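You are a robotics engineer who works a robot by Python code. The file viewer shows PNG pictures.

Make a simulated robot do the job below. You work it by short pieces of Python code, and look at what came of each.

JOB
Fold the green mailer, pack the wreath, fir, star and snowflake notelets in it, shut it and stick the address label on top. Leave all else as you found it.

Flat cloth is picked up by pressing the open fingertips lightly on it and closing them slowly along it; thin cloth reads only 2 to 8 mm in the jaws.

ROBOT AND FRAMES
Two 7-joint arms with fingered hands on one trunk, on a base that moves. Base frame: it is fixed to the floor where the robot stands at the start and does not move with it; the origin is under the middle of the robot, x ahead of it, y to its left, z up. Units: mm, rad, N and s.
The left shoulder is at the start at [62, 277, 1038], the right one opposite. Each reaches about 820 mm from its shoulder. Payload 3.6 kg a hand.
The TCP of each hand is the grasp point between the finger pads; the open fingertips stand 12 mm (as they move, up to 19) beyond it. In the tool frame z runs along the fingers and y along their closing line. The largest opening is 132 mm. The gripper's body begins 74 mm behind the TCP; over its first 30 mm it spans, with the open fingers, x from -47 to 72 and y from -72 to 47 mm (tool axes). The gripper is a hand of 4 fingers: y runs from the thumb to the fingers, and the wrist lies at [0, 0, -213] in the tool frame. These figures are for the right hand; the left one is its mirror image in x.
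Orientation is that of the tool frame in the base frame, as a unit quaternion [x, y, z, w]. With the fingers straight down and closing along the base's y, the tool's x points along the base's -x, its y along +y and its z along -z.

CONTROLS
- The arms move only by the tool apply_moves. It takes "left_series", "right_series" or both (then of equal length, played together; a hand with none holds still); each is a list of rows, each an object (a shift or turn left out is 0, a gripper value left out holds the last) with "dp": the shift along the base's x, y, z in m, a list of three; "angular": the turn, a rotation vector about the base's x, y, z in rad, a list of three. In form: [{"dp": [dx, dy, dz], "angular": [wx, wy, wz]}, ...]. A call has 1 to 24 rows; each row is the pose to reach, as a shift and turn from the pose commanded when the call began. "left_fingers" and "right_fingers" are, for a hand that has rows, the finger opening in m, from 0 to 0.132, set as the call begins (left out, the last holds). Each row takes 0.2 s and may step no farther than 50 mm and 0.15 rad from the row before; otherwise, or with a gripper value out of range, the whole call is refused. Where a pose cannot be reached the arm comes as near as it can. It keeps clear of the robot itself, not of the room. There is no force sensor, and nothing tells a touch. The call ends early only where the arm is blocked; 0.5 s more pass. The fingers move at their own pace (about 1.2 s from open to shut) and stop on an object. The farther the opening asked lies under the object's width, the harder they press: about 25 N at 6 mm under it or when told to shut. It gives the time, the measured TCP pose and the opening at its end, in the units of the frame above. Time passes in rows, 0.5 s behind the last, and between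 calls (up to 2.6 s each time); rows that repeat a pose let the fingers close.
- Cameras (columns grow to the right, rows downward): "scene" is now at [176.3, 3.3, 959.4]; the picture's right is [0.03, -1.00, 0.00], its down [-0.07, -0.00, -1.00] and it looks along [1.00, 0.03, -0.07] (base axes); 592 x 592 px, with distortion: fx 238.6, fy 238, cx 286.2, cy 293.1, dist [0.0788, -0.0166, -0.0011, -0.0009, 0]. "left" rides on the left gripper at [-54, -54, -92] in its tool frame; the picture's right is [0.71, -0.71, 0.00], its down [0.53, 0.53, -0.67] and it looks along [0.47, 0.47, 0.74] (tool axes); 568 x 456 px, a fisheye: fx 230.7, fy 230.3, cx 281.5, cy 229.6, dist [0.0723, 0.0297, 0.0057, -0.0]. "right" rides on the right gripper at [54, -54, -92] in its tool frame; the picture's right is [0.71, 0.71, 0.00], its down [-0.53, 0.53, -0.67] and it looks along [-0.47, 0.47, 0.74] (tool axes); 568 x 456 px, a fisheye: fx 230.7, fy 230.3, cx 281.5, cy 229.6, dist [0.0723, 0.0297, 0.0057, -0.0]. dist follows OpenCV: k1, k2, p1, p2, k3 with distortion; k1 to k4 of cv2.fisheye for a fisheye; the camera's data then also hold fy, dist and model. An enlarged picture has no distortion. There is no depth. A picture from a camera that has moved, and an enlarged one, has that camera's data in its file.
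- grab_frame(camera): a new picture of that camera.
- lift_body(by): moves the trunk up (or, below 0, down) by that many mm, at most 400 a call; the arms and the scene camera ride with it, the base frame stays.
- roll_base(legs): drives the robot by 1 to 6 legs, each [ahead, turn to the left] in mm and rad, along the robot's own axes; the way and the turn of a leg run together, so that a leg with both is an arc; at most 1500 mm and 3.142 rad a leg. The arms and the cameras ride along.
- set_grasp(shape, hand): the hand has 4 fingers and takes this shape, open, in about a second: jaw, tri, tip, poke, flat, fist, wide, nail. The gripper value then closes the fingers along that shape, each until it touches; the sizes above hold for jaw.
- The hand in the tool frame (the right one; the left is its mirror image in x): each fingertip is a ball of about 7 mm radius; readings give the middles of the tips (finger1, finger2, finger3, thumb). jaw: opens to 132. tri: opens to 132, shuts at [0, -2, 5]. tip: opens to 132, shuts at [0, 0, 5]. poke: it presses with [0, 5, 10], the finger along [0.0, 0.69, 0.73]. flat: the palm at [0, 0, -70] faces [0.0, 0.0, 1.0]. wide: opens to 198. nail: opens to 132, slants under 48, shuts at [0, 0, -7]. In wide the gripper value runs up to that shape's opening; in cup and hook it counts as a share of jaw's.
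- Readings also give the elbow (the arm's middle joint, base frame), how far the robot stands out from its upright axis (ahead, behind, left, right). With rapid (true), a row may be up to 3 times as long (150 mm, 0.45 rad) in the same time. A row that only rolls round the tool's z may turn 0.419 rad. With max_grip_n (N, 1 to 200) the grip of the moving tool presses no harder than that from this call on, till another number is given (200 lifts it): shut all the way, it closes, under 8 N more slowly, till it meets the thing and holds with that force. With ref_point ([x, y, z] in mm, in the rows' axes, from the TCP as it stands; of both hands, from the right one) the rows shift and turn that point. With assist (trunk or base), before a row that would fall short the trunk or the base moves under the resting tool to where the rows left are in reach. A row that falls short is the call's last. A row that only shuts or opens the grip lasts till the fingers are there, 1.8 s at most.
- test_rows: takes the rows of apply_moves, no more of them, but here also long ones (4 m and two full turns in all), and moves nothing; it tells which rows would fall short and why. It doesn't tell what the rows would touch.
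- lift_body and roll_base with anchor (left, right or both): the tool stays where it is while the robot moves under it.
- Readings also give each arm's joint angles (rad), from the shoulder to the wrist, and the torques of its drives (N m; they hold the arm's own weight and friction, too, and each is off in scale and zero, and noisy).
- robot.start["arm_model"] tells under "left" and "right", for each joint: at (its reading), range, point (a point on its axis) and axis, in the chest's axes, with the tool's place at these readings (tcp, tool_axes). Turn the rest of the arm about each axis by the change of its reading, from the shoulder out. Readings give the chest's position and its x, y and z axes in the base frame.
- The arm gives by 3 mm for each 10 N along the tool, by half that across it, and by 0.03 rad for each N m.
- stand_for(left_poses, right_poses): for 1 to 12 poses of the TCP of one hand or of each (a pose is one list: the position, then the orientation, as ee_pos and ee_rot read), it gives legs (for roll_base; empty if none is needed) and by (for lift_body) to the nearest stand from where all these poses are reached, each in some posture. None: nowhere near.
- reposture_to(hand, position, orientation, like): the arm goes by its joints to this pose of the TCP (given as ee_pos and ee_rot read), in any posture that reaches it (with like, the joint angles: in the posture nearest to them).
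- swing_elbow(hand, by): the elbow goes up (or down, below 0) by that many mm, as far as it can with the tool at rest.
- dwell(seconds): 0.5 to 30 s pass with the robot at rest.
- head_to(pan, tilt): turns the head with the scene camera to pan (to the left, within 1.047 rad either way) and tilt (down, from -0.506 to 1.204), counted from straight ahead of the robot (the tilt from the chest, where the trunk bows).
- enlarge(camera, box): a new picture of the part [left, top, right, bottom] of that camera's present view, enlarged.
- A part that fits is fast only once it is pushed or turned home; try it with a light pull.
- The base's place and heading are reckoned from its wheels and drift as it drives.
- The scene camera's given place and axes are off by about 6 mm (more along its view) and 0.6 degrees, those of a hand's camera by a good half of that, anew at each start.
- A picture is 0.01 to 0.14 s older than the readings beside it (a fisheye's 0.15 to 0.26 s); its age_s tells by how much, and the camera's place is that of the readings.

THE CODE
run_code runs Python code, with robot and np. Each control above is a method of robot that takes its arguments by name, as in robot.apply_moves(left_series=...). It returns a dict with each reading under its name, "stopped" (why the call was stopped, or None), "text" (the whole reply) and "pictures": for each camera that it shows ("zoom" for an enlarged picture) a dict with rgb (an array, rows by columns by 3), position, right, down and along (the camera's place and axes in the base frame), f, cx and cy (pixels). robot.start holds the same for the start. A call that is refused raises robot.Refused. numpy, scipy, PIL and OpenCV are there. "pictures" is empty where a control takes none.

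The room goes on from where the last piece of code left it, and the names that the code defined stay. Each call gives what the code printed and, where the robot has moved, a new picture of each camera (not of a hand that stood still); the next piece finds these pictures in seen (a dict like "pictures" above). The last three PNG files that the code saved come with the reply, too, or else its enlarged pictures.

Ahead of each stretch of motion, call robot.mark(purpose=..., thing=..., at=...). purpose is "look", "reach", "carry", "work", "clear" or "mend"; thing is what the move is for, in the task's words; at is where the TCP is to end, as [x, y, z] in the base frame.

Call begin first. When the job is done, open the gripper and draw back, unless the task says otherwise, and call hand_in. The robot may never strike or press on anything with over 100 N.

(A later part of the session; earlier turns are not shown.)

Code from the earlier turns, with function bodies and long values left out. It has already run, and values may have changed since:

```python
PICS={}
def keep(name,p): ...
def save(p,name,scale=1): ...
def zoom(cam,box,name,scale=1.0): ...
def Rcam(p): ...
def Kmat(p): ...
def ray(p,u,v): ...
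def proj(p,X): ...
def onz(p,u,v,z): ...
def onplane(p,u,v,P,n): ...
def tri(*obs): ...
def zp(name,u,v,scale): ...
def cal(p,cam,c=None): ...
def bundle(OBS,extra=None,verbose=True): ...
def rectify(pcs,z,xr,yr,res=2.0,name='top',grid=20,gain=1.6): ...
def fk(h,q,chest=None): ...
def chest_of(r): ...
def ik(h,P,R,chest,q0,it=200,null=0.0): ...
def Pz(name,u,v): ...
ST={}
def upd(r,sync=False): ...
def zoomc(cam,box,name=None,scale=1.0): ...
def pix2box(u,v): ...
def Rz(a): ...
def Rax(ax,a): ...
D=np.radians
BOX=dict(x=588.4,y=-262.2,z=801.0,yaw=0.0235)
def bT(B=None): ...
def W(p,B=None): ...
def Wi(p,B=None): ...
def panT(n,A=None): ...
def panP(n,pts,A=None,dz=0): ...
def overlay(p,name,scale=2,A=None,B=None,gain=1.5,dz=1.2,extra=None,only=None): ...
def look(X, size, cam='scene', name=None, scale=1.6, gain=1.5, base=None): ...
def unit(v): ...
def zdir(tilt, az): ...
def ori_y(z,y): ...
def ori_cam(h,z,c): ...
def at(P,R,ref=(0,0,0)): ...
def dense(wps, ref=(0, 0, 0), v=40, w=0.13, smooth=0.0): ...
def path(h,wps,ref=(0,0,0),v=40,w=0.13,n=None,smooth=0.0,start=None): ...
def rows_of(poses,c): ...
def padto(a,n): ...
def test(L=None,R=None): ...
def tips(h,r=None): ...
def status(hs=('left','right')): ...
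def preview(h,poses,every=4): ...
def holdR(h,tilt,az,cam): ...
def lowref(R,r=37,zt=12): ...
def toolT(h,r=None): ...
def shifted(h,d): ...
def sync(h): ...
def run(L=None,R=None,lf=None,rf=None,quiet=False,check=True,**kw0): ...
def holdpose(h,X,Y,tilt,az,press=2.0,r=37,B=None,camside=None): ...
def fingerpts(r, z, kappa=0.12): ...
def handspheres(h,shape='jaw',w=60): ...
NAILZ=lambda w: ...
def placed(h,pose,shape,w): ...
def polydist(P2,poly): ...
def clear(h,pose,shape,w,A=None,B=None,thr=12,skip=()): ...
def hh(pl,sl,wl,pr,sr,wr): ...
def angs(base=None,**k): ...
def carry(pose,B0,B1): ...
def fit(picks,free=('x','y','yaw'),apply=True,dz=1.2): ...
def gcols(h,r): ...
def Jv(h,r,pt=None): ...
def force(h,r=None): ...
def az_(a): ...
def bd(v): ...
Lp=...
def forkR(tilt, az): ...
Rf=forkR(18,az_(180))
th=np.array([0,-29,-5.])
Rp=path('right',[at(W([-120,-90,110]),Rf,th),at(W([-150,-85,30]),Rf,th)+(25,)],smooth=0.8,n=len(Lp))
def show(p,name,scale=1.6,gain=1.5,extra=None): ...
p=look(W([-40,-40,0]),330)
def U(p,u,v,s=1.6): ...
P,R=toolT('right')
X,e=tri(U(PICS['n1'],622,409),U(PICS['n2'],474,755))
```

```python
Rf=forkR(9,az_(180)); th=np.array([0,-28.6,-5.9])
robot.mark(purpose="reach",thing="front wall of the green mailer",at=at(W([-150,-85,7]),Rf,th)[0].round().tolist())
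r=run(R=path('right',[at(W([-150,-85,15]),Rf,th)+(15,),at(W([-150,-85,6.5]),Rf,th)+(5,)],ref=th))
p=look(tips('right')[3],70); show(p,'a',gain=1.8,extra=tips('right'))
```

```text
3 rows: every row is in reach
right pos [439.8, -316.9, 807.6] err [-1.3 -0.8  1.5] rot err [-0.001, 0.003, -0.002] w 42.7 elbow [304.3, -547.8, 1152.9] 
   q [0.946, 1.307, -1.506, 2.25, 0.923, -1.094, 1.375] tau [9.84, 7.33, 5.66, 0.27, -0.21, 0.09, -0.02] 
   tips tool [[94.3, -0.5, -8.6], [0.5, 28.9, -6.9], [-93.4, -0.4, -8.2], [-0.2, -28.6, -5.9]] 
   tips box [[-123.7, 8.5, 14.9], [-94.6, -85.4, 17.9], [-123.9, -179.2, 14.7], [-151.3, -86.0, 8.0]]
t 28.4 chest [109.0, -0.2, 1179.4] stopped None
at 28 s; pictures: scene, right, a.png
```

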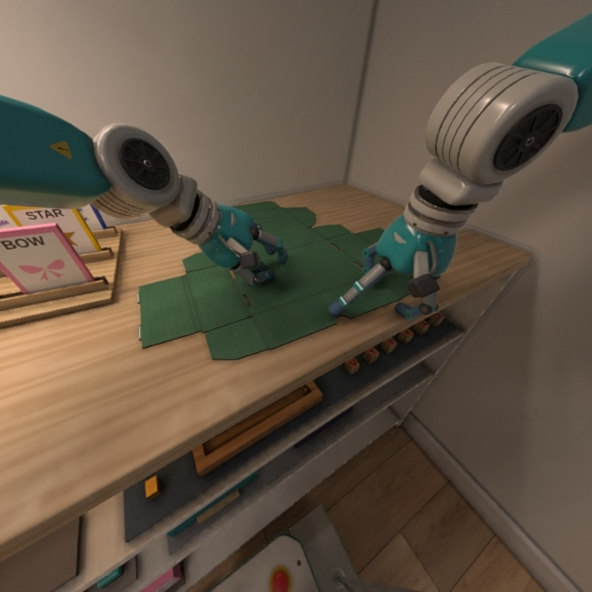

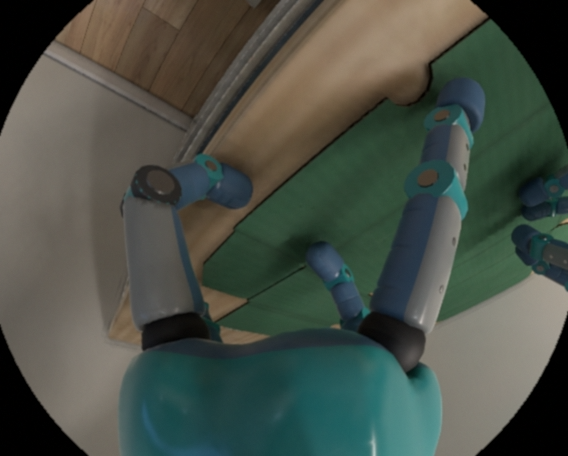

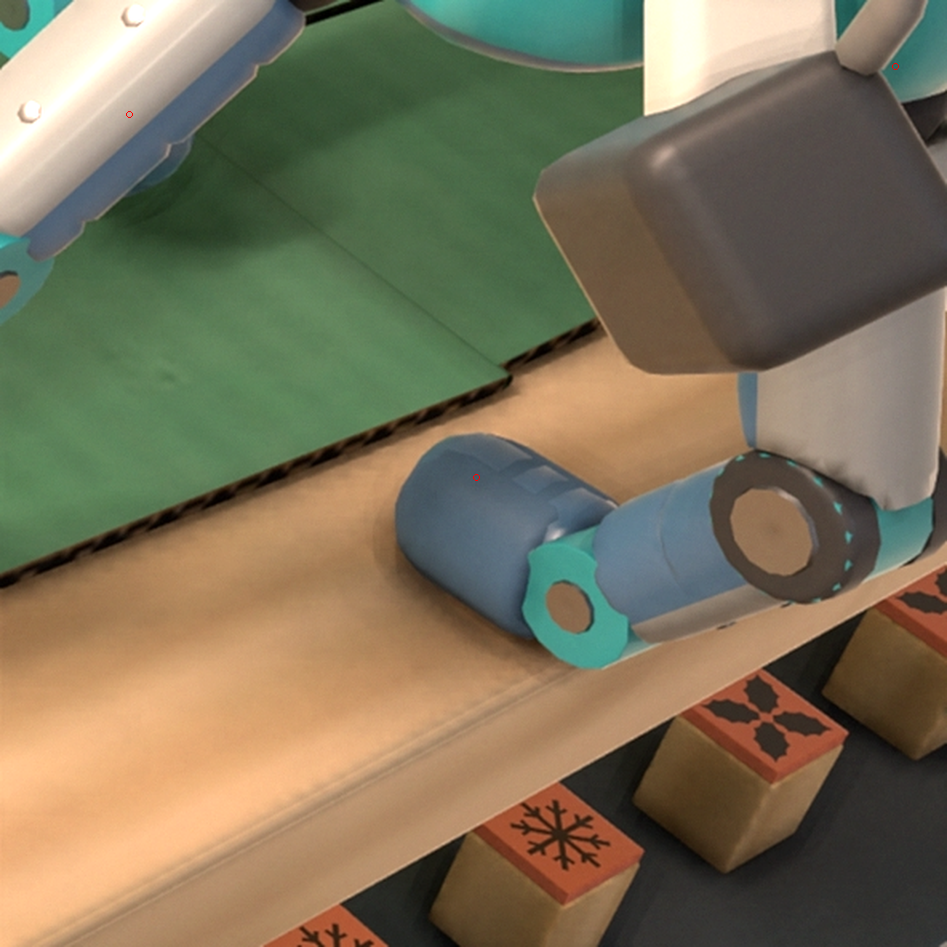

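```python
r=run(R=[shifted('right',[0,0,-2.5])]); status(['left'])
```

```text
1 rows: every row is in reach
right pos [439.1, -316.9, 804.8] err [-2.  -0.8  1.2] rot err [-0.001, 0.003, -0.003] w 42.9 elbow [303.2, -549.7, 1150.2] 
   q [0.941, 1.302, -1.508, 2.244, 0.916, -1.093, 1.377] tau [10.52, 6.5, 5.37, 0.36, 0.13, 0.18, -0.05] 
   tips tool [[94.3, -0.5, -8.6], [0.5, 28.9, -6.9], [-93.4, -0.4, -8.2], [0.5, -27.8, -6.9]] 
   tips box [[-124.3, 8.4, 12.2], [-95.3, -85.5, 15.1], [-124.8, -179.3, 11.9], [-151.3, -85.3, 6.3]]
t 29.1 chest [109.0, -0.0, 1179.5] stopped None
left pos [583.6, -190.1, 824.6] err [ 1.2 -1.8  3.8] rot err [-0.001, 0.006, 0.003] w 28.9 elbow [431.2, 192.9, 1080.6] 
   q [1.304, 0.019, -1.534, 0.88, -1.265, 0.494, -2.99] tau [12.89, 1.41, 0.98, 0.04, -0.09, 0.09, 0.05] 
   tips tool [[-20.7, -0.2, 4.8], [0.7, 22.3, 5.0], [20.9, -0.6, 4.5], [0.5, -21.0, 4.0]] 
   tips box [[4.0, 31.0, 30.6], [34.7, 35.5, 30.8], [29.0, 56.7, 9.6], [0.5, 52.3, 10.1]]
t 29.1 chest [109.0, -0.0, 1179.5] stopped None
at 29 s; pictures: scene
```

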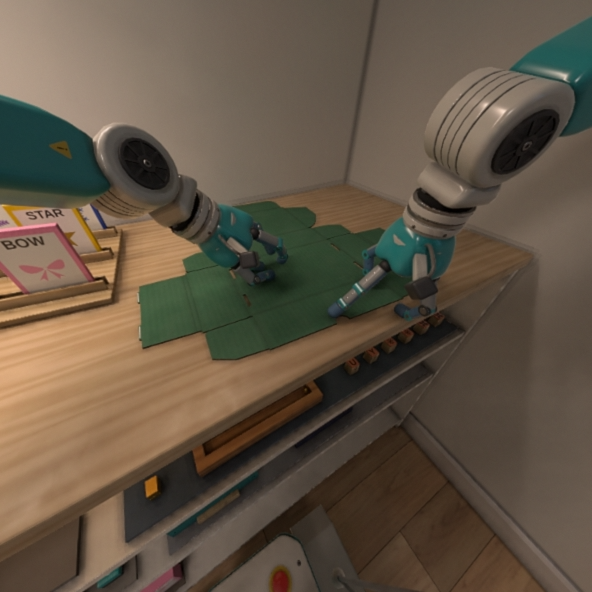

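```python
robot.mark(purpose="work",thing="front wall of the green mailer",at=(ST['cmd_right'][0]+bd([17,0,0])).round().tolist())
r=run(R=path('right',[shifted('right',bd([17,0,-0.5]))+(5,)]))
p=look(tips('right')[3],90); show(p,'a',gain=1.8,extra=tips('right'))
p=zoomc('right',[150,110,310,270]); show(p,'b',gain=1.6,extra=tips('right'))
```

```text
4 rows: every row is in reach
right pos [454.3, -317.1, 805.7] err [-3.8 -0.3  2.6] rot err [0.002, 0.006, -0.003] w 46.5 elbow [306.0, -545.4, 1152.5] 
   q [0.96, 1.283, -1.499, 2.19, 0.963, -1.086, 1.333] tau [12.12, 7.39, 6.41, -0.61, -0.84, 0.4, -0.09] 
   tips tool [[94.3, -0.5, -8.6], [0.5, 28.9, -6.9], [-93.4, -0.4, -8.2], [0.3, -29.2, -6.8]] 
   tips box [[-109.1, 8.8, 13.3], [-80.1, -85.1, 15.9], [-109.5, -178.9, 12.6], [-137.5, -85.1, 7.0]]
t 30.4 chest [108.2, -0.1, 1180.2] stopped None
at 30 s; pictures: scene, right, a.png, b.png
```

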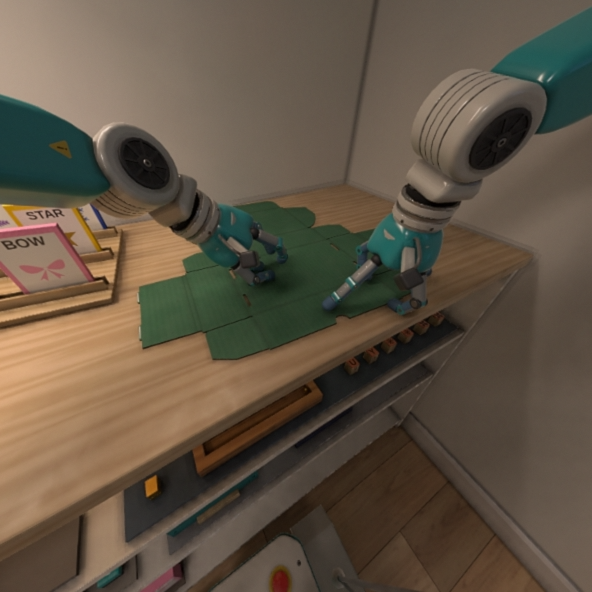

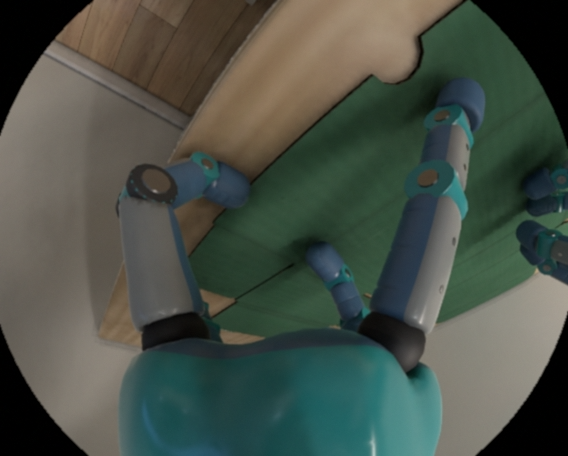

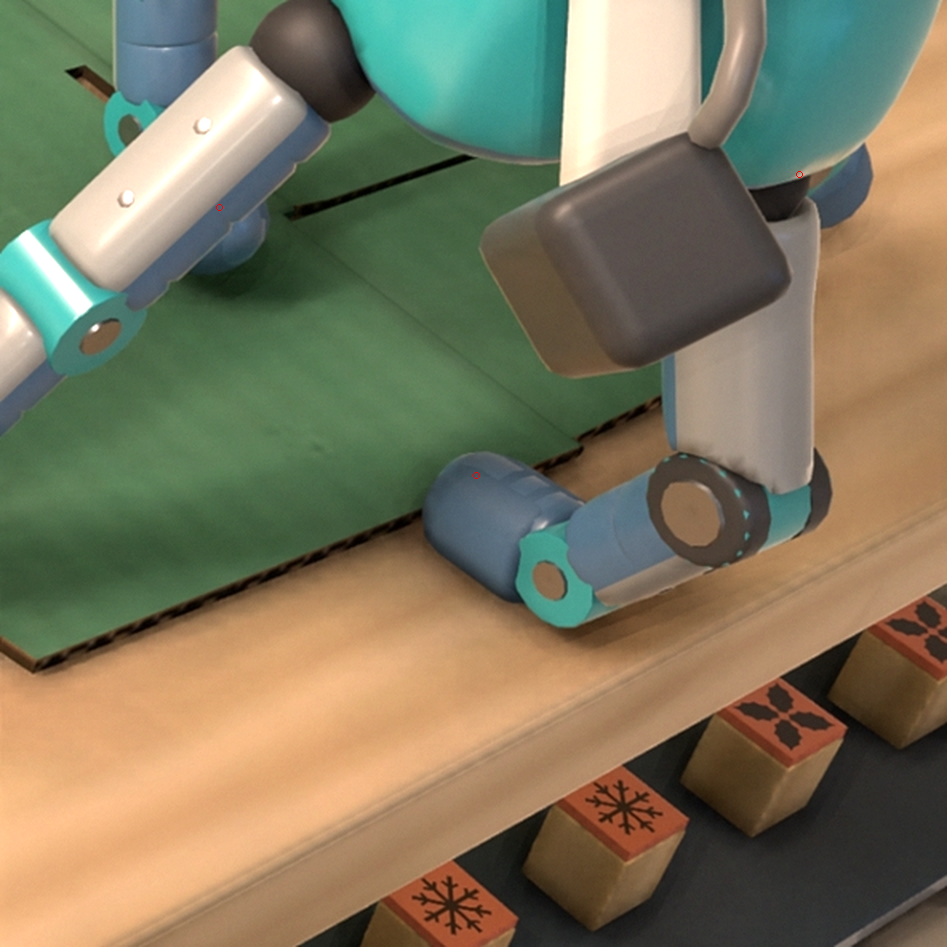

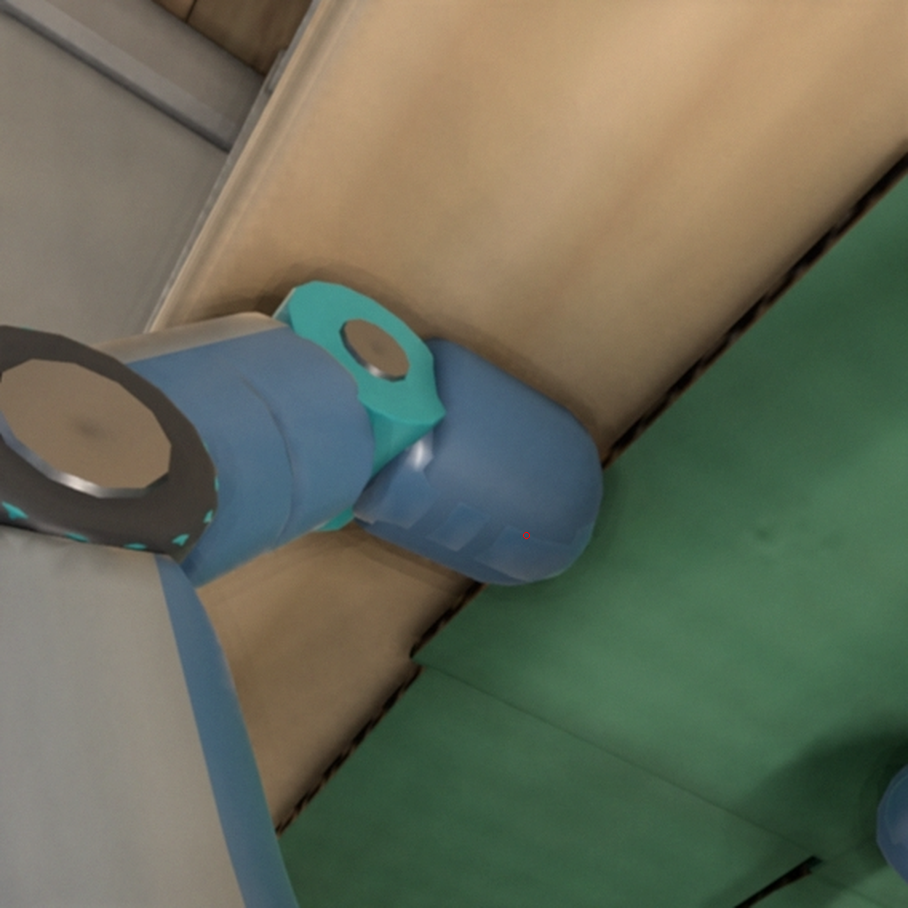

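```python
r=run(R=path('right',[shifted('right',bd([1,0,8]))+(4,),shifted('right',bd([3,0,16]))+(5,)]))
p=look(tips('right')[3],90); show(p,'a',gain=1.8,extra=tips('right'))
p=zoomc('right',[150,110,310,270]); show(p,'b',gain=1.6,extra=tips('right'))
```

```text
4 rows: every row is in reach
right pos [459.1, -316.4, 819.8] err [-2.   0.5  0.7] rot err [-0.001, -0.0, -0.003] w 42.7 elbow [310.4, -545.3, 1158.4] 
   q [0.986, 1.304, -1.48, 2.21, 1.002, -1.105, 1.321] tau [11.6, 7.52, 6.27, 0.14, 0.05, 0.05, -0.07] 
   tips tool [[94.3, -0.5, -8.6], [0.5, 28.9, -6.9], [-93.4, -0.4, -8.2], [0.1, -28.2, -6.5]] 
   tips box [[-104.4, 9.8, 27.2], [-75.4, -84.1, 30.1], [-104.8, -177.9, 26.9], [-131.7, -84.3, 20.8]]
t 31.7 chest [109.0, -0.2, 1180.0] stopped None
at 32 s; pictures: scene, right, a.png, b.png
```

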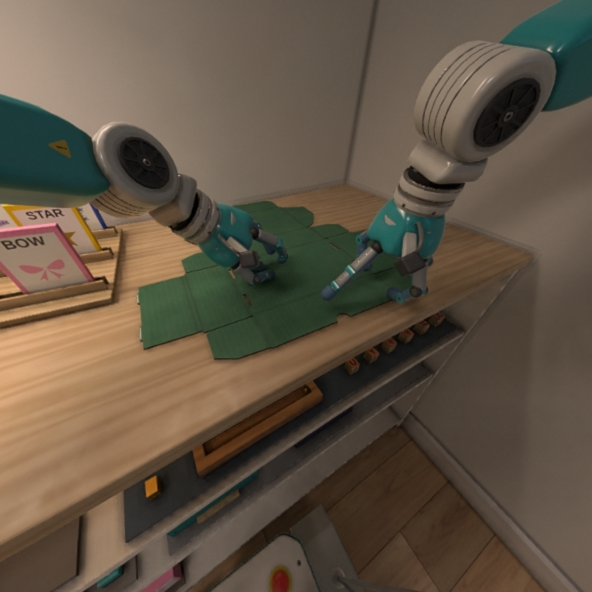

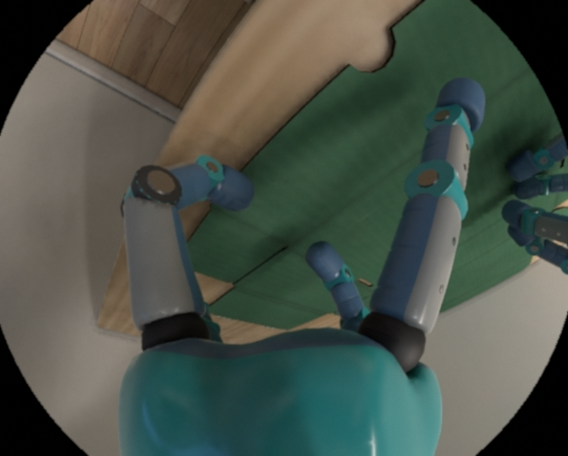

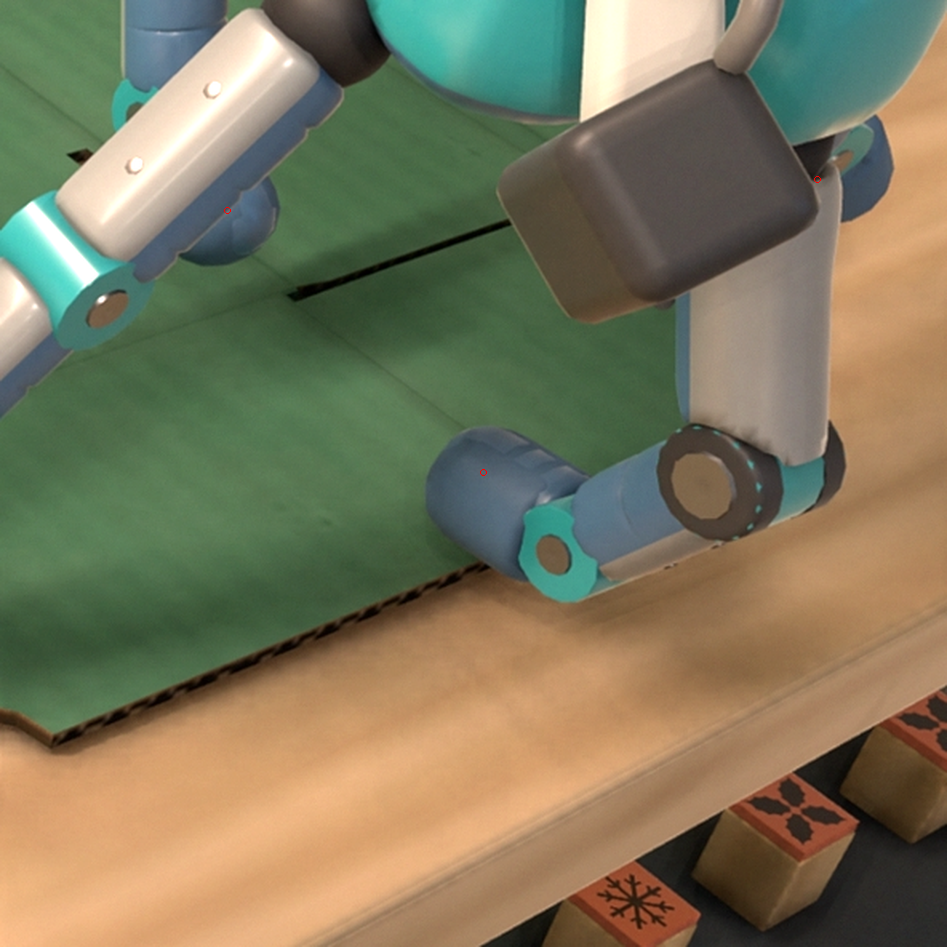

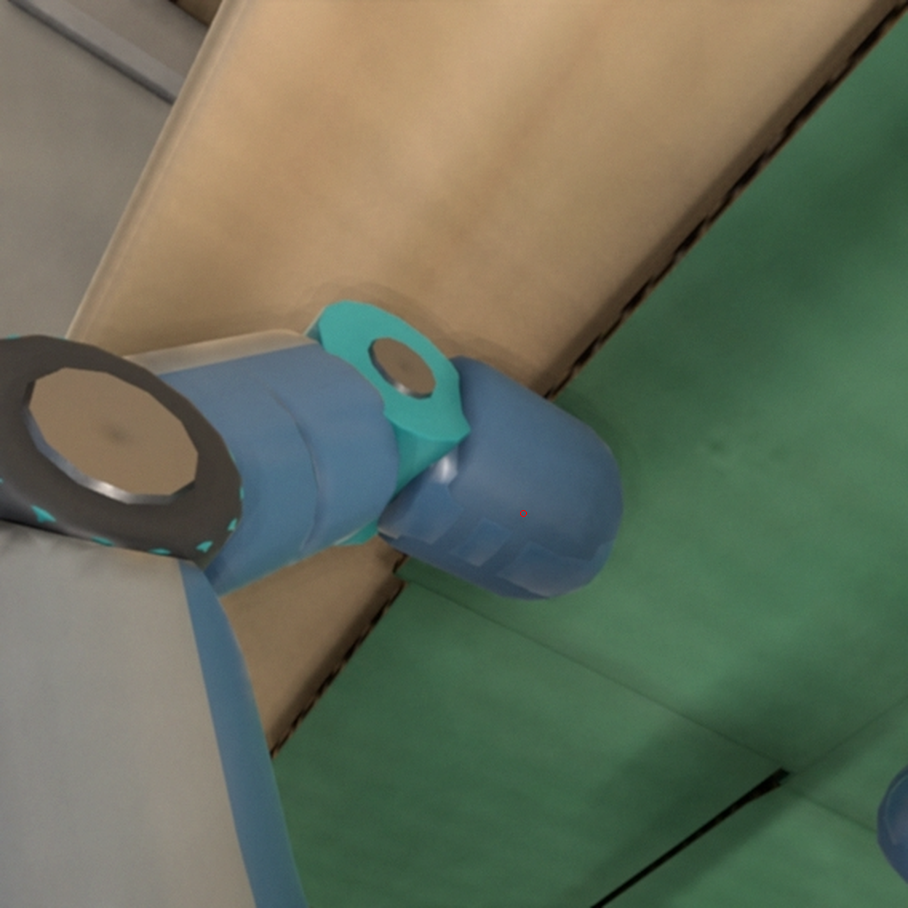

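```python
p=look(W([-90,70,0]),170); overlay(p,'ov',2); PICS['t1']=p
p=look(W([-100,130,0]),90); show(p,'a',gain=1.8); PICS['t2']=p
```

```text
at 32 s; pictures: ov.png, a.png
```

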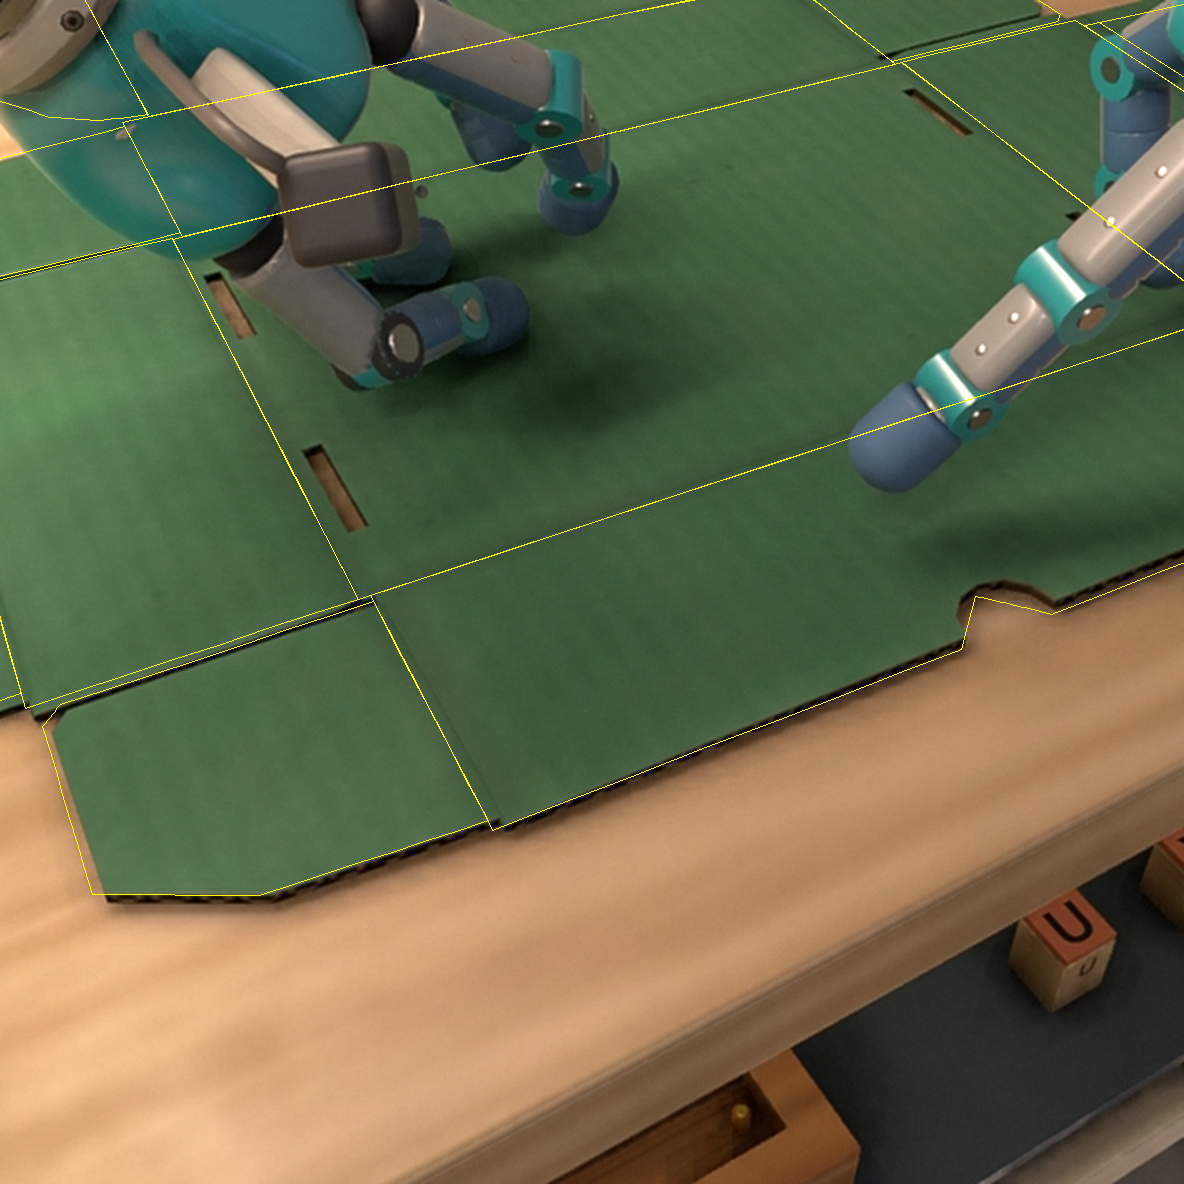

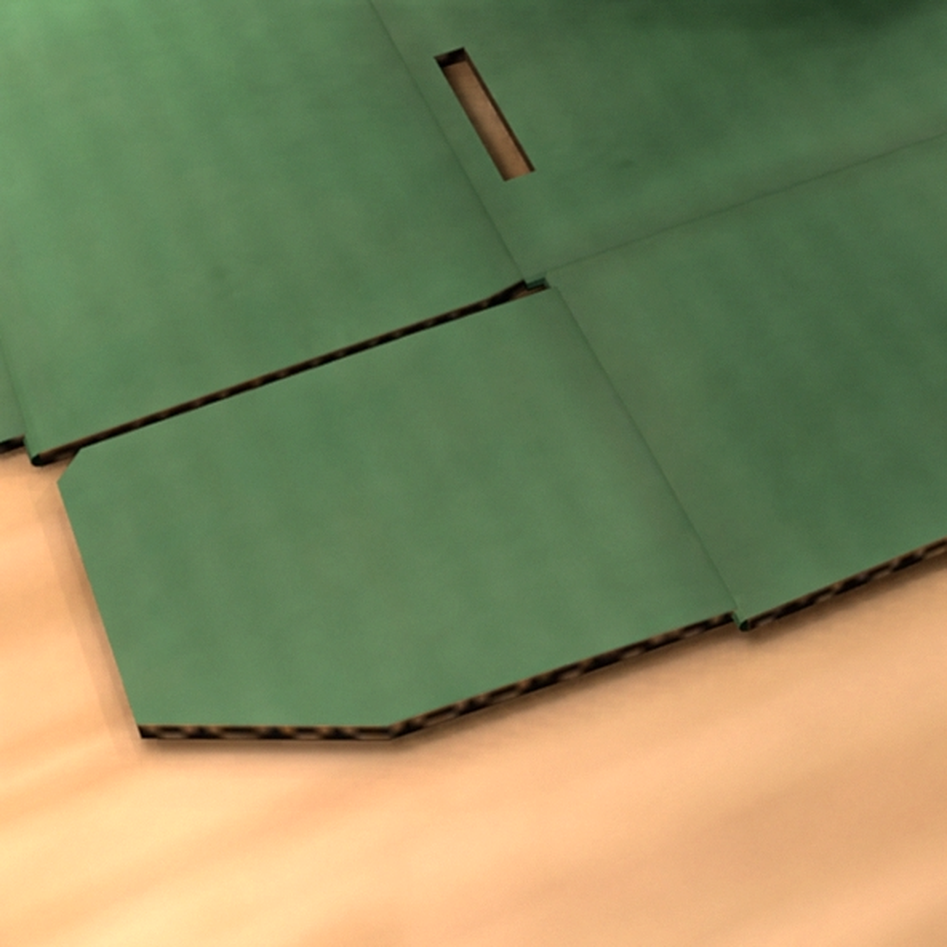

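```python
t1,t2=PICS['t1'],PICS['t2']
fit([(t2,434,56,1.6,'base',(-22.2,108.8)),(t2,535,169,1.6,'base',(-52,104.8)),(t1,903,92,2,'base',(53,-104.8)),(t1,972,132,2,'base',(23,-108.8)),(t1,204,276,2,'base',(53,108.8)),(t2,31,455,1.6,'outL',(-72,179)),
 (t2,741,621,1.6,'front',(-135.7,110.5)),(t1,1057,598,2,'front',(-135.7,-11)),(t1,961,640,2,'front',(-135.7,11)),(t2,139,725,1.6,'efL',(-118.4,177)),(t2,392,725,1.6,'efL',(-131,151.5))],free=('x','y','yaw','front'))
overlay(t2,'ov',1.6)
```

```text
{'x': 567.5, 'y': -235.8, 'yaw': -0.0204, 'front': 0.6} res mm [0.3 0.5 0.4 0.8 0.4 0.4 0.2 0.7 1.1 0.3 0.1]
at 32 s; pictures: ov.png
```

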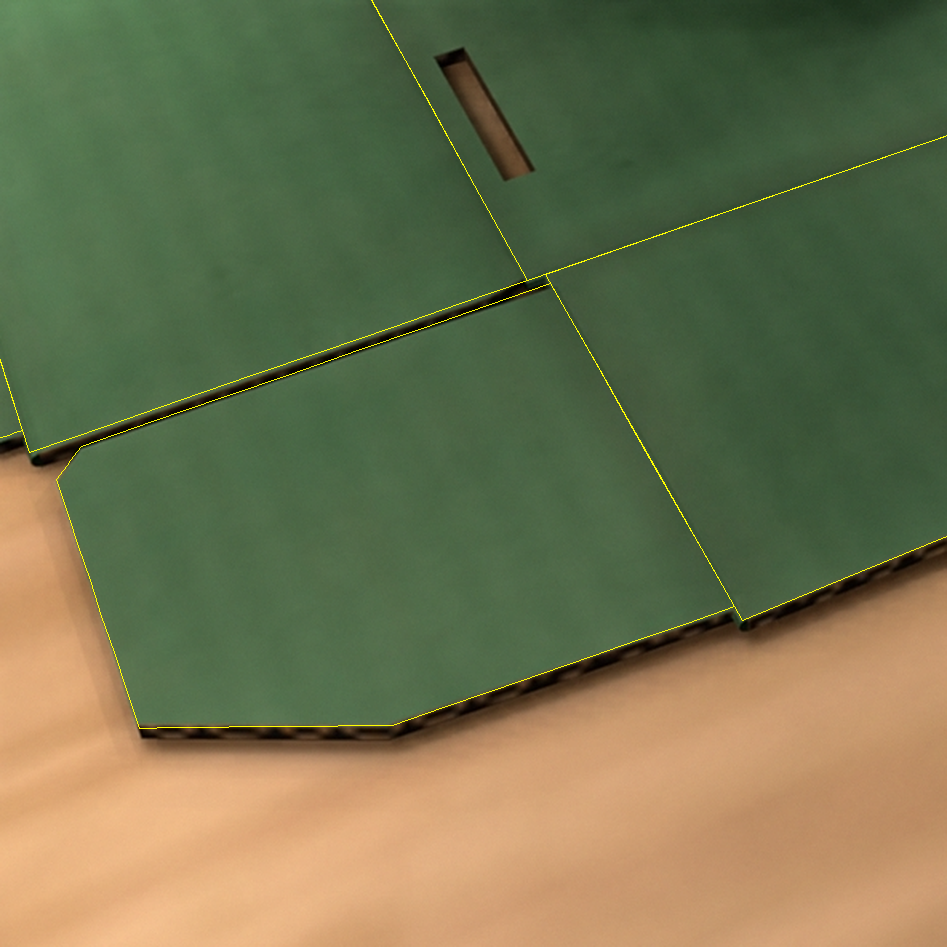

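```python
sync('right'); th=np.array([0,-28.6,-6.2])
def fk_(tilt): return forkR(tilt,az_(180))
Y=-55
wp=[at(W([-150,-68,17]),fk_(8),th)+(20,),at(W([-149,Y,6.0]),fk_(7),th)+(12,),at(W([-144,Y,5.3]),fk_(7),th)+(6,),at(W([-136,Y,5.3]),fk_(7),th)+(4,),at(W([-136,Y,6.5]),fk_(14),th)+(2,)]
for t,tl in ((5,19),(10,22),(17,24),(25,24)):
    e=np.array([-72-63.7*np.cos(D(t)),Y,63.7*np.sin(D(t))]); c=e+[-7,0,3.5*(1-t/15)]+6*np.array([np.cos(D(t)),0,-np.sin(D(t))])
    wp.append(at(W(c),fk_(tl),th)+(4,))
Rp=path('right',wp,ref=th,w=0.06)
Lp=path('left',[shifted('left',[0,0,-3])+(1.5,)])
robot.mark(purpose="mend",thing="front wall of the green mailer",at=Rp[-1][0].round().tolist())
r=run(Lp,Rp)
p=look(tips('right')[3],130); show(p,'a',gain=1.8,extra=tips('right'))
```

```text
13 rows: every row is in reach
left pos [583.5, -188.8, 824.8] err [ 1.1 -0.5  7. ] rot err [-0.001, 0.003, 0.006] w 29.4 elbow [426.2, 192.3, 1081.9] 
   q [1.293, 0.009, -1.529, 0.859, -1.262, 0.496, -3.007] tau [10.42, 1.22, -1.19, -0.36, -0.38, 0.66, 0.01] 
   tips tool [[-20.7, -0.2, 4.8], [0.7, 22.3, 5.0], [20.5, 0.6, 5.5], [0.2, -20.9, 4.5]] 
   tips box [[2.4, 31.6, 30.7], [33.2, 35.5, 31.0], [28.8, 55.5, 9.9], [-0.6, 52.4, 10.1]]
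right pos [464.1, -289.9, 829.6] err [ 0.3 -1.2  0.6] rot err [-0.005, 0.0, 0.003] w 43.2 elbow [304.8, -544.0, 1139.1] 
   q [0.897, 1.253, -1.477, 2.354, 0.562, -1.194, 1.574] tau [10.38, 7.67, 6.2, 0.54, -0.12, 0.01, -0.1] 
   tips tool [[95.4, 0.1, -7.4], [0.5, 28.9, -6.9], [-95.0, 0.1, -7.7], [0.5, -28.6, -6.9]] 
   tips box [[-105.5, 39.2, 34.9], [-78.7, -55.6, 46.7], [-105.0, -151.2, 36.2], [-131.2, -55.9, 23.3]]
t 34.7 chest [109.4, 0.1, 1183.0] stopped None
at 35 s; pictures: scene, right, a.png
```

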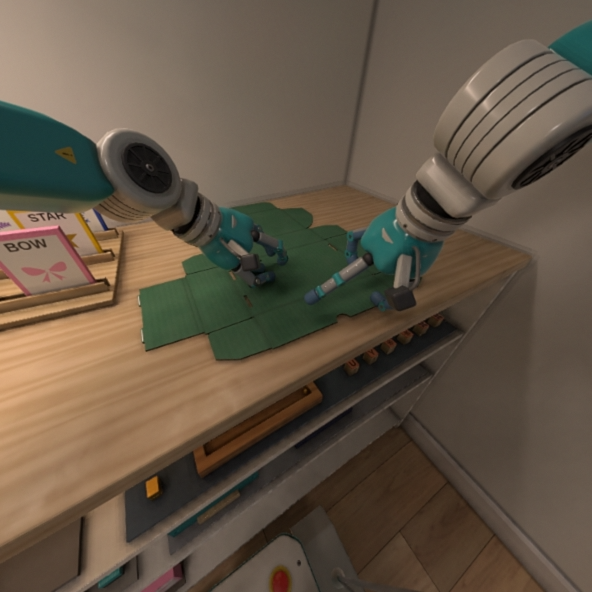

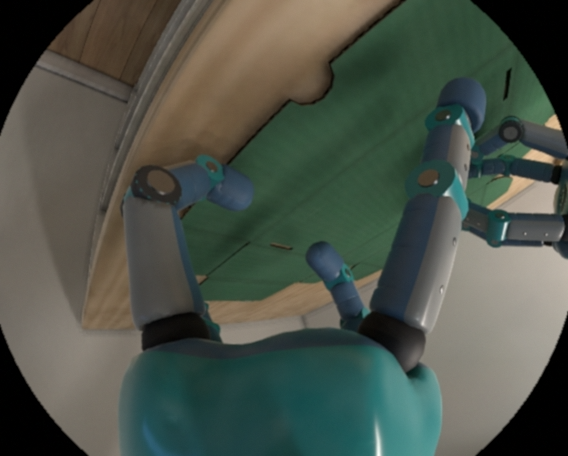

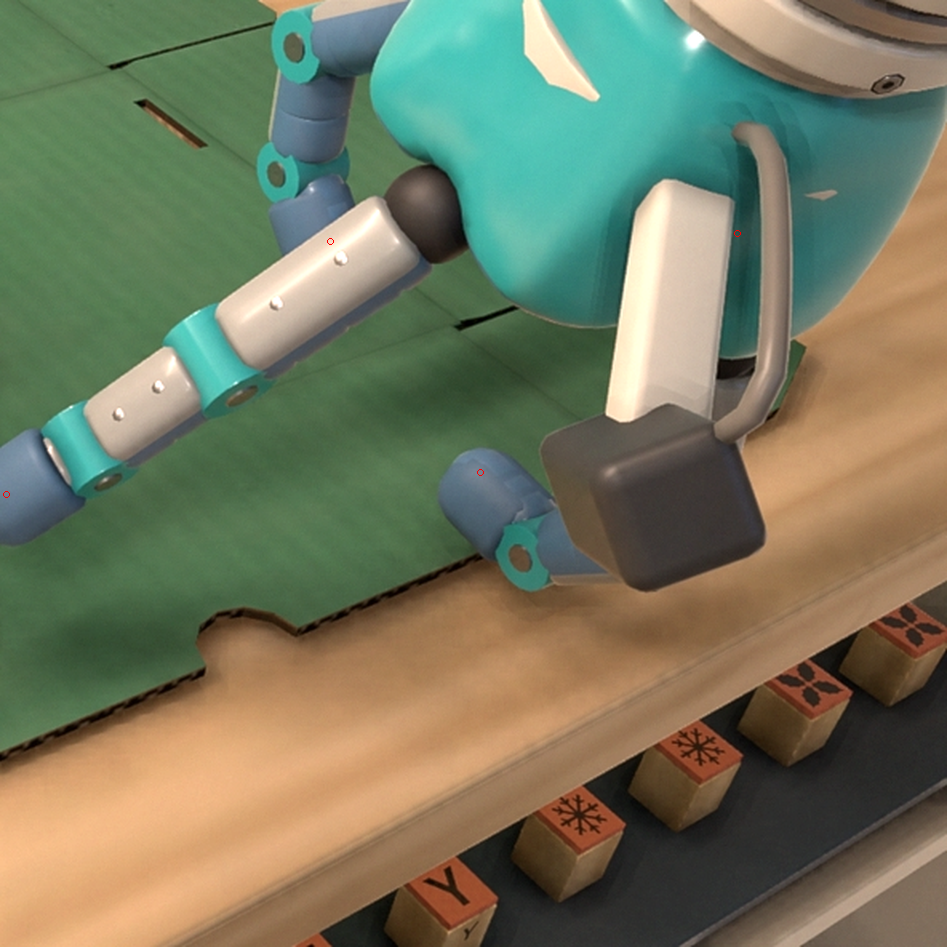

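```python
p=look(W([-20,70,0]),220); overlay(p,'ov',2); PICS['t1']=p
```

```text
at 35 s; pictures: ov.png
```

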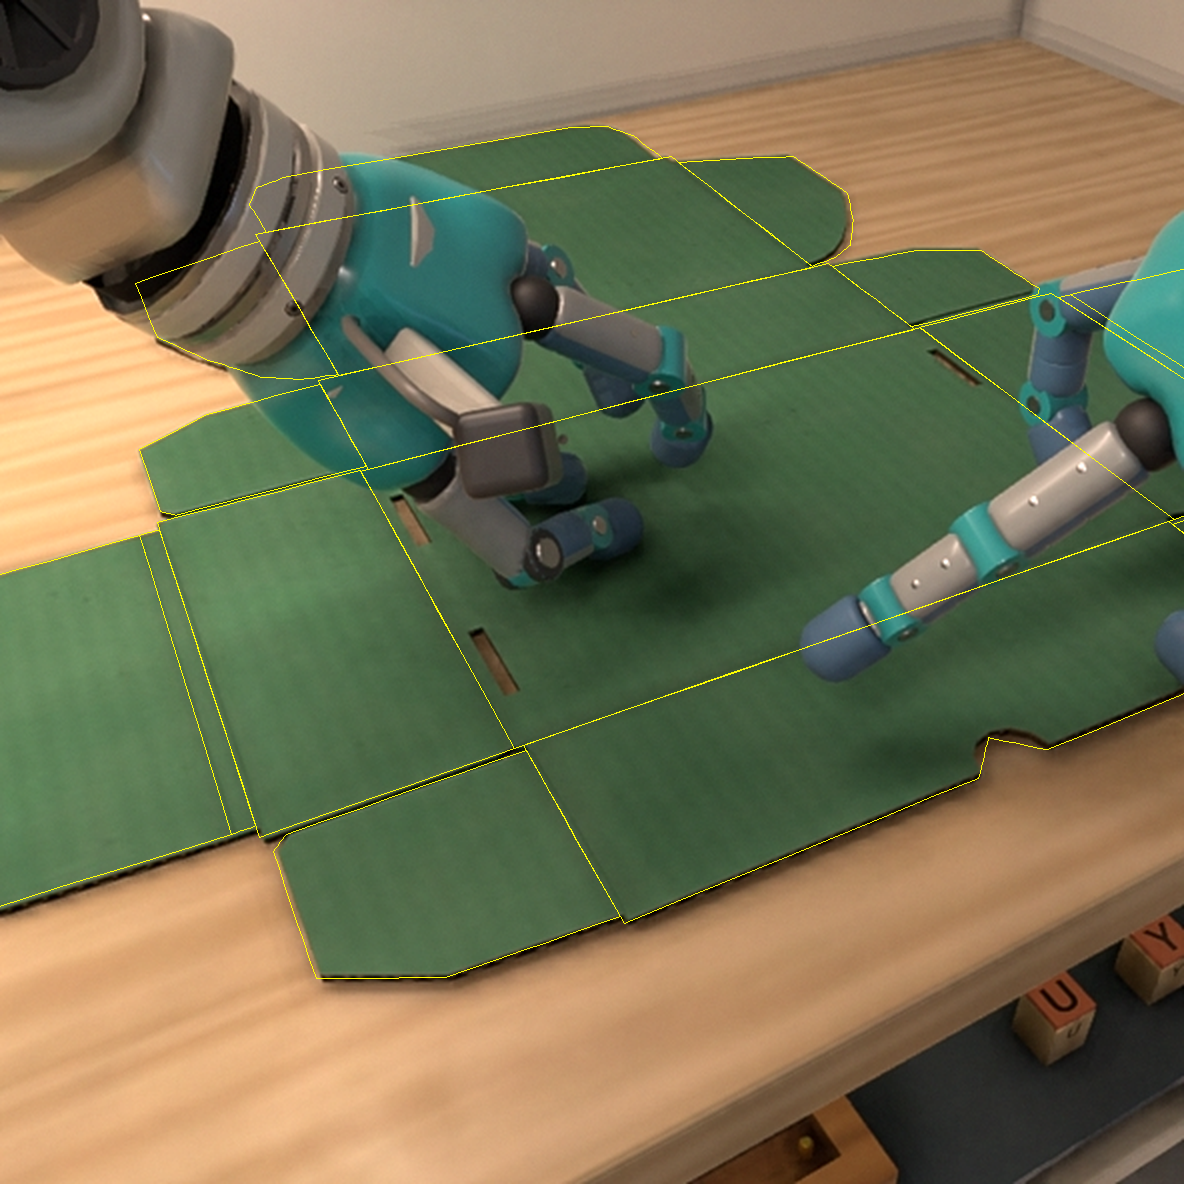

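```python
PK=np.array([-0.5,0,5.0])
def pokeR(point,tilt=0,az=180):  # point: azimuth (box frame, deg) the poke finger points to
    return ori_y(zdir(tilt,az_(az)),bd([np.cos(D(point)),np.sin(D(point)),0]))
sync('right')
RcR=pokeR(0,3,180); RcL=holdR('left',35,az_(150),bd([np.cos(D(240)),np.sin(D(240)),0]))
T=np.array(ST['r']['left_fingertips']); print(Wi(T@RcL.T+W([0,0,0])))
tL=T[3]
cR=[74.5,-186,6.3]; cL=[74.5,197,7.0]
Rp=path('right',[at(W([-100,-80,60]),pokeR(0,18),PK),at(W([70,-185,45]),RcR,PK),at(W(np.add(cR,[3,-3,12])),RcR,PK)+(25,),at(W(np.add(cR,[3,-3,0])),RcR,PK)+(8,)],ref=PK,smooth=0.5)
Lp=path('left',[shifted('left',[0,5,35])+(25,),at(W(np.add(cL,[0,-5,45])),RcL,tL),at(W(np.add(cL,[3,0,12])),RcL,tL)+(25,),at(W(np.add(cL,[3,0,0])),RcL,tL)+(8,)],ref=tL,smooth=0.5,n=len(Rp))
B1=dict(BOX,x=520,y=-222,yaw=0.0); B2=dict(BOX,x=501,y=-165,yaw=0.022)
def pulls(h,c,R,t): 
    p0=at(W(c),R,t); return path(h,[p0+(5,),carry(p0,BOX,dict(BOX,x=BOX['x']-6))+(8,),carry(p0,BOX,B1)+(18,),carry(p0,BOX,dict(B2,x=503,y=-171))+(18,),carry(p0,BOX,B2)+(7,)],start=at(W(np.add(c,[3,0,0])),R,t),n=10,smooth=0.5)
Lq,Rq=pulls('left',cL,RcL,tL),pulls('right',cR,RcR,PK)
n=max(len(Lp),len(Rp)); test(padto(Lp,n)+Lq,padto(Rp,n)+Rq)
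print(clear('left',Lp[-1],'jaw',30),clear('right',Rp[-1],'poke',0))
print([hh(a,'jaw',30,b,'poke',0)[0] for a,b in zip(padto(Lp,n),padto(Rp,n))])
print([np.round(p+R@T[2]) for p,R in Lq])
```

```text
[[  5.3 -20.1   4.4]
 [ 21.5   6.4   4.7]
 [  0.2  17.1 -12.6]
 [-15.7  -7.9 -12.2]]
22 rows: every row is in reach
{'ebL:th': 11.8, 'outL:th': 10.4, 'spL:th': 6.3, 'inL:th': 1.1} {'ebR:th': 4.6, 'outR:th': 3.9, 'spR:th': 3.1, 'inR:th': 2.7}
[93.8, 99.8, 120.0, 149.2, 183.3, 214.7, 236.6, 244.1, 247.2, 251.6, 252.7, 252.9]
[array([660., -16., 808.]), array([651., -14., 808.]), array([638.,  -9., 808.]), array([624.,  -5., 808.]), array([612.,   2., 808.]), array([605.,  14., 808.]), array([599.,  27., 808.]), array([593.,  41., 808.]), array([589.,  52., 808.]), array([586.,  59., 808.])]
at 35 s; pictures: scene
```

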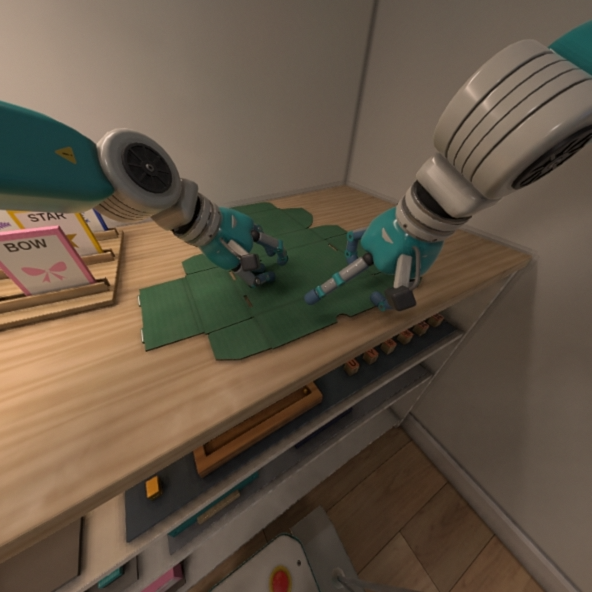

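```python
RcL=holdR('left',20,az_(150),bd([np.cos(D(240)),np.sin(D(240)),0]))
Lp=path('left',[shifted('left',[0,5,35])+(25,),at(W(np.add(cL,[0,-5,45])),RcL,tL),at(W(np.add(cL,[3,0,12])),RcL,tL)+(25,),at(W(np.add(cL,[3,0,0])),RcL,tL)+(8,)],ref=tL,smooth=0.5,n=len(Rp))
Lq=pulls('left',cL,RcL,tL); print(clear('left',Lp[-1],'jaw',30)); n=max(len(Lp),len(Rp))
if test(padto(Lp,n)+Lq,padto(Rp,n)+Rq):
    robot.mark(purpose="reach",thing="side flaps of the green mailer",at=Rp[-1][0].round().tolist())
    upd(robot.set_grasp(shape='poke',hand='right'))
    r=run(Lp,Rp)
```

```text
{'ebL:f1': 9.1, 'ebL:th': 12.0, 'outL:th': 10.5, 'spL:th': 6.7, 'inL:th': 2.1}
22 rows: every row is in reach
12 rows: every row is in reach
left pos [665.9, -34.6, 819.6] err [-1.4 -0.3  2.3] rot err [-0.005, 0.004, 0.002] w 29.8 elbow [448.7, 200.1, 1168.6] 
   q [1.597, 0.119, -1.97, 0.944, -1.398, 0.691, -1.716] tau [16.87, 4.16, 1.52, -2.4, -0.12, -0.22, 0.02] 
   tips tool [[-20.7, -0.2, 4.8], [0.7, 22.3, 5.0], [21.5, -0.4, 4.8], [0.3, -22.0, 4.7]] 
   tips box [[100.1, 182.7, 19.1], [116.3, 209.2, 19.0], [90.4, 222.5, 8.7], [75.1, 196.4, 8.9]]
right pos [641.2, -423.9, 813.2] err [0.3 1.9 0.9] rot err [0.002, 0.003, -0.005] w 0.2 elbow [371.0, -490.6, 1143.5] 
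   q [1.112, 1.042, -1.422, 1.187, 1.581, -1.11, 0.398] tau [16.43, 8.51, 6.04, -1.4, 0.03, 0.18, -0.07] 
   tips tool [[19.4, -0.6, -27.2], [0.0, 18.9, -27.6], [-18.6, -0.2, -27.2], [0.1, 0.5, 5.3]] 
   tips box [[75.7, -167.2, 39.4], [95.0, -186.7, 40.7], [75.9, -205.2, 39.3], [78.3, -186.5, 6.9]]
t 39.3 chest [110.0, -0.7, 1181.5] stopped None
at 39 s; pictures: scene, right, left
```

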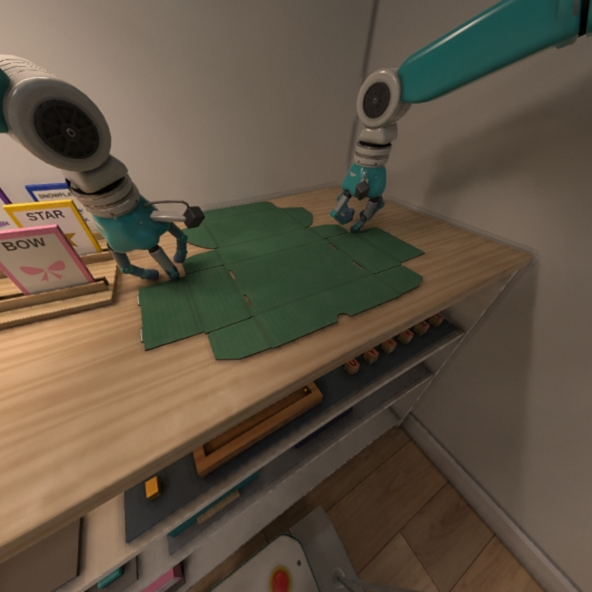

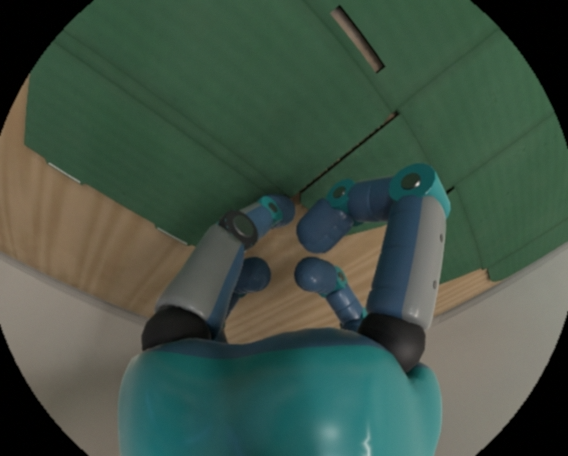

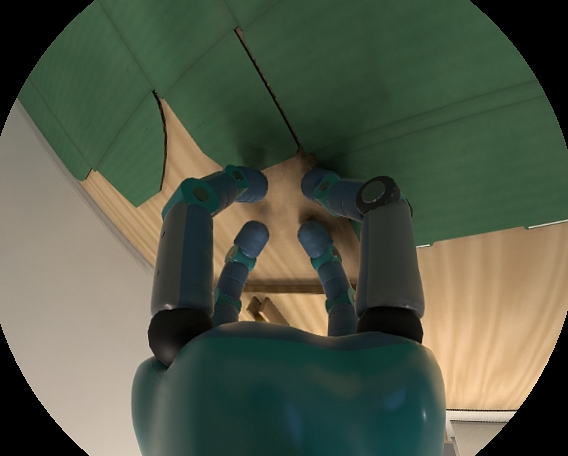

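```python
Lq2=[(p+[0,0,-2.0],R) for p,R in [Lp[-1]]+Lq]; Rq2=[(p+[0,-1,-0.6],R) for p,R in [Rp[-1]]+Rq]
robot.mark(purpose="carry",thing="green mailer",at=Rq2[-1][0].round().tolist())
r=run(Lq2,Rq2)
if r: BOX.update(B2); p=look(W([0,0,0]),360); overlay(p,'ov',2); PICS['t1']=p
```

```text
11 rows: every row is in reach
left pos [586.9, 40.7, 819.1] err [-2.2  0.3  3.8] rot err [-0.007, 0.007, 0.006] w 29.7 elbow [458.7, 248.0, 1246.6] 
   q [1.794, 0.328, -2.215, 1.578, -1.812, 0.48, -1.018] tau [13.09, 4.17, 0.13, -1.12, 0.08, 0.15, -0.09] 
   tips tool [[-20.7, -0.2, 4.8], [0.7, 22.3, 5.0], [20.9, 0.2, 3.9], [0.3, -22.0, 4.7]] 
   tips box [[20.5, 256.7, 18.6], [35.5, 283.9, 18.4], [9.5, 295.7, 9.3], [-5.1, 269.1, 8.5]]
right pos [579.1, -350.3, 812.4] err [-0.2 -0.5  0.7] rot err [-0.005, -0.003, -0.004] w 0.2 elbow [360.7, -507.2, 1155.3] 
   q [1.124, 1.119, -1.484, 1.627, 1.41, -1.084, 0.768] tau [12.85, 5.59, 5.76, -0.93, 0.54, 0.14, -0.16] 
   tips tool [[19.4, -0.6, -27.2], [0.0, 18.9, -27.6], [-18.6, -0.2, -27.2], [0.1, 0.5, 5.3]] 
   tips box [[11.1, -94.8, 38.4], [31.3, -113.5, 40.0], [12.9, -132.8, 38.6], [14.7, -114.2, 6.1]]
t 42.0 chest [110.2, 0.3, 1179.2] stopped None
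at 42 s; pictures: scene, right, left, ov.png
```

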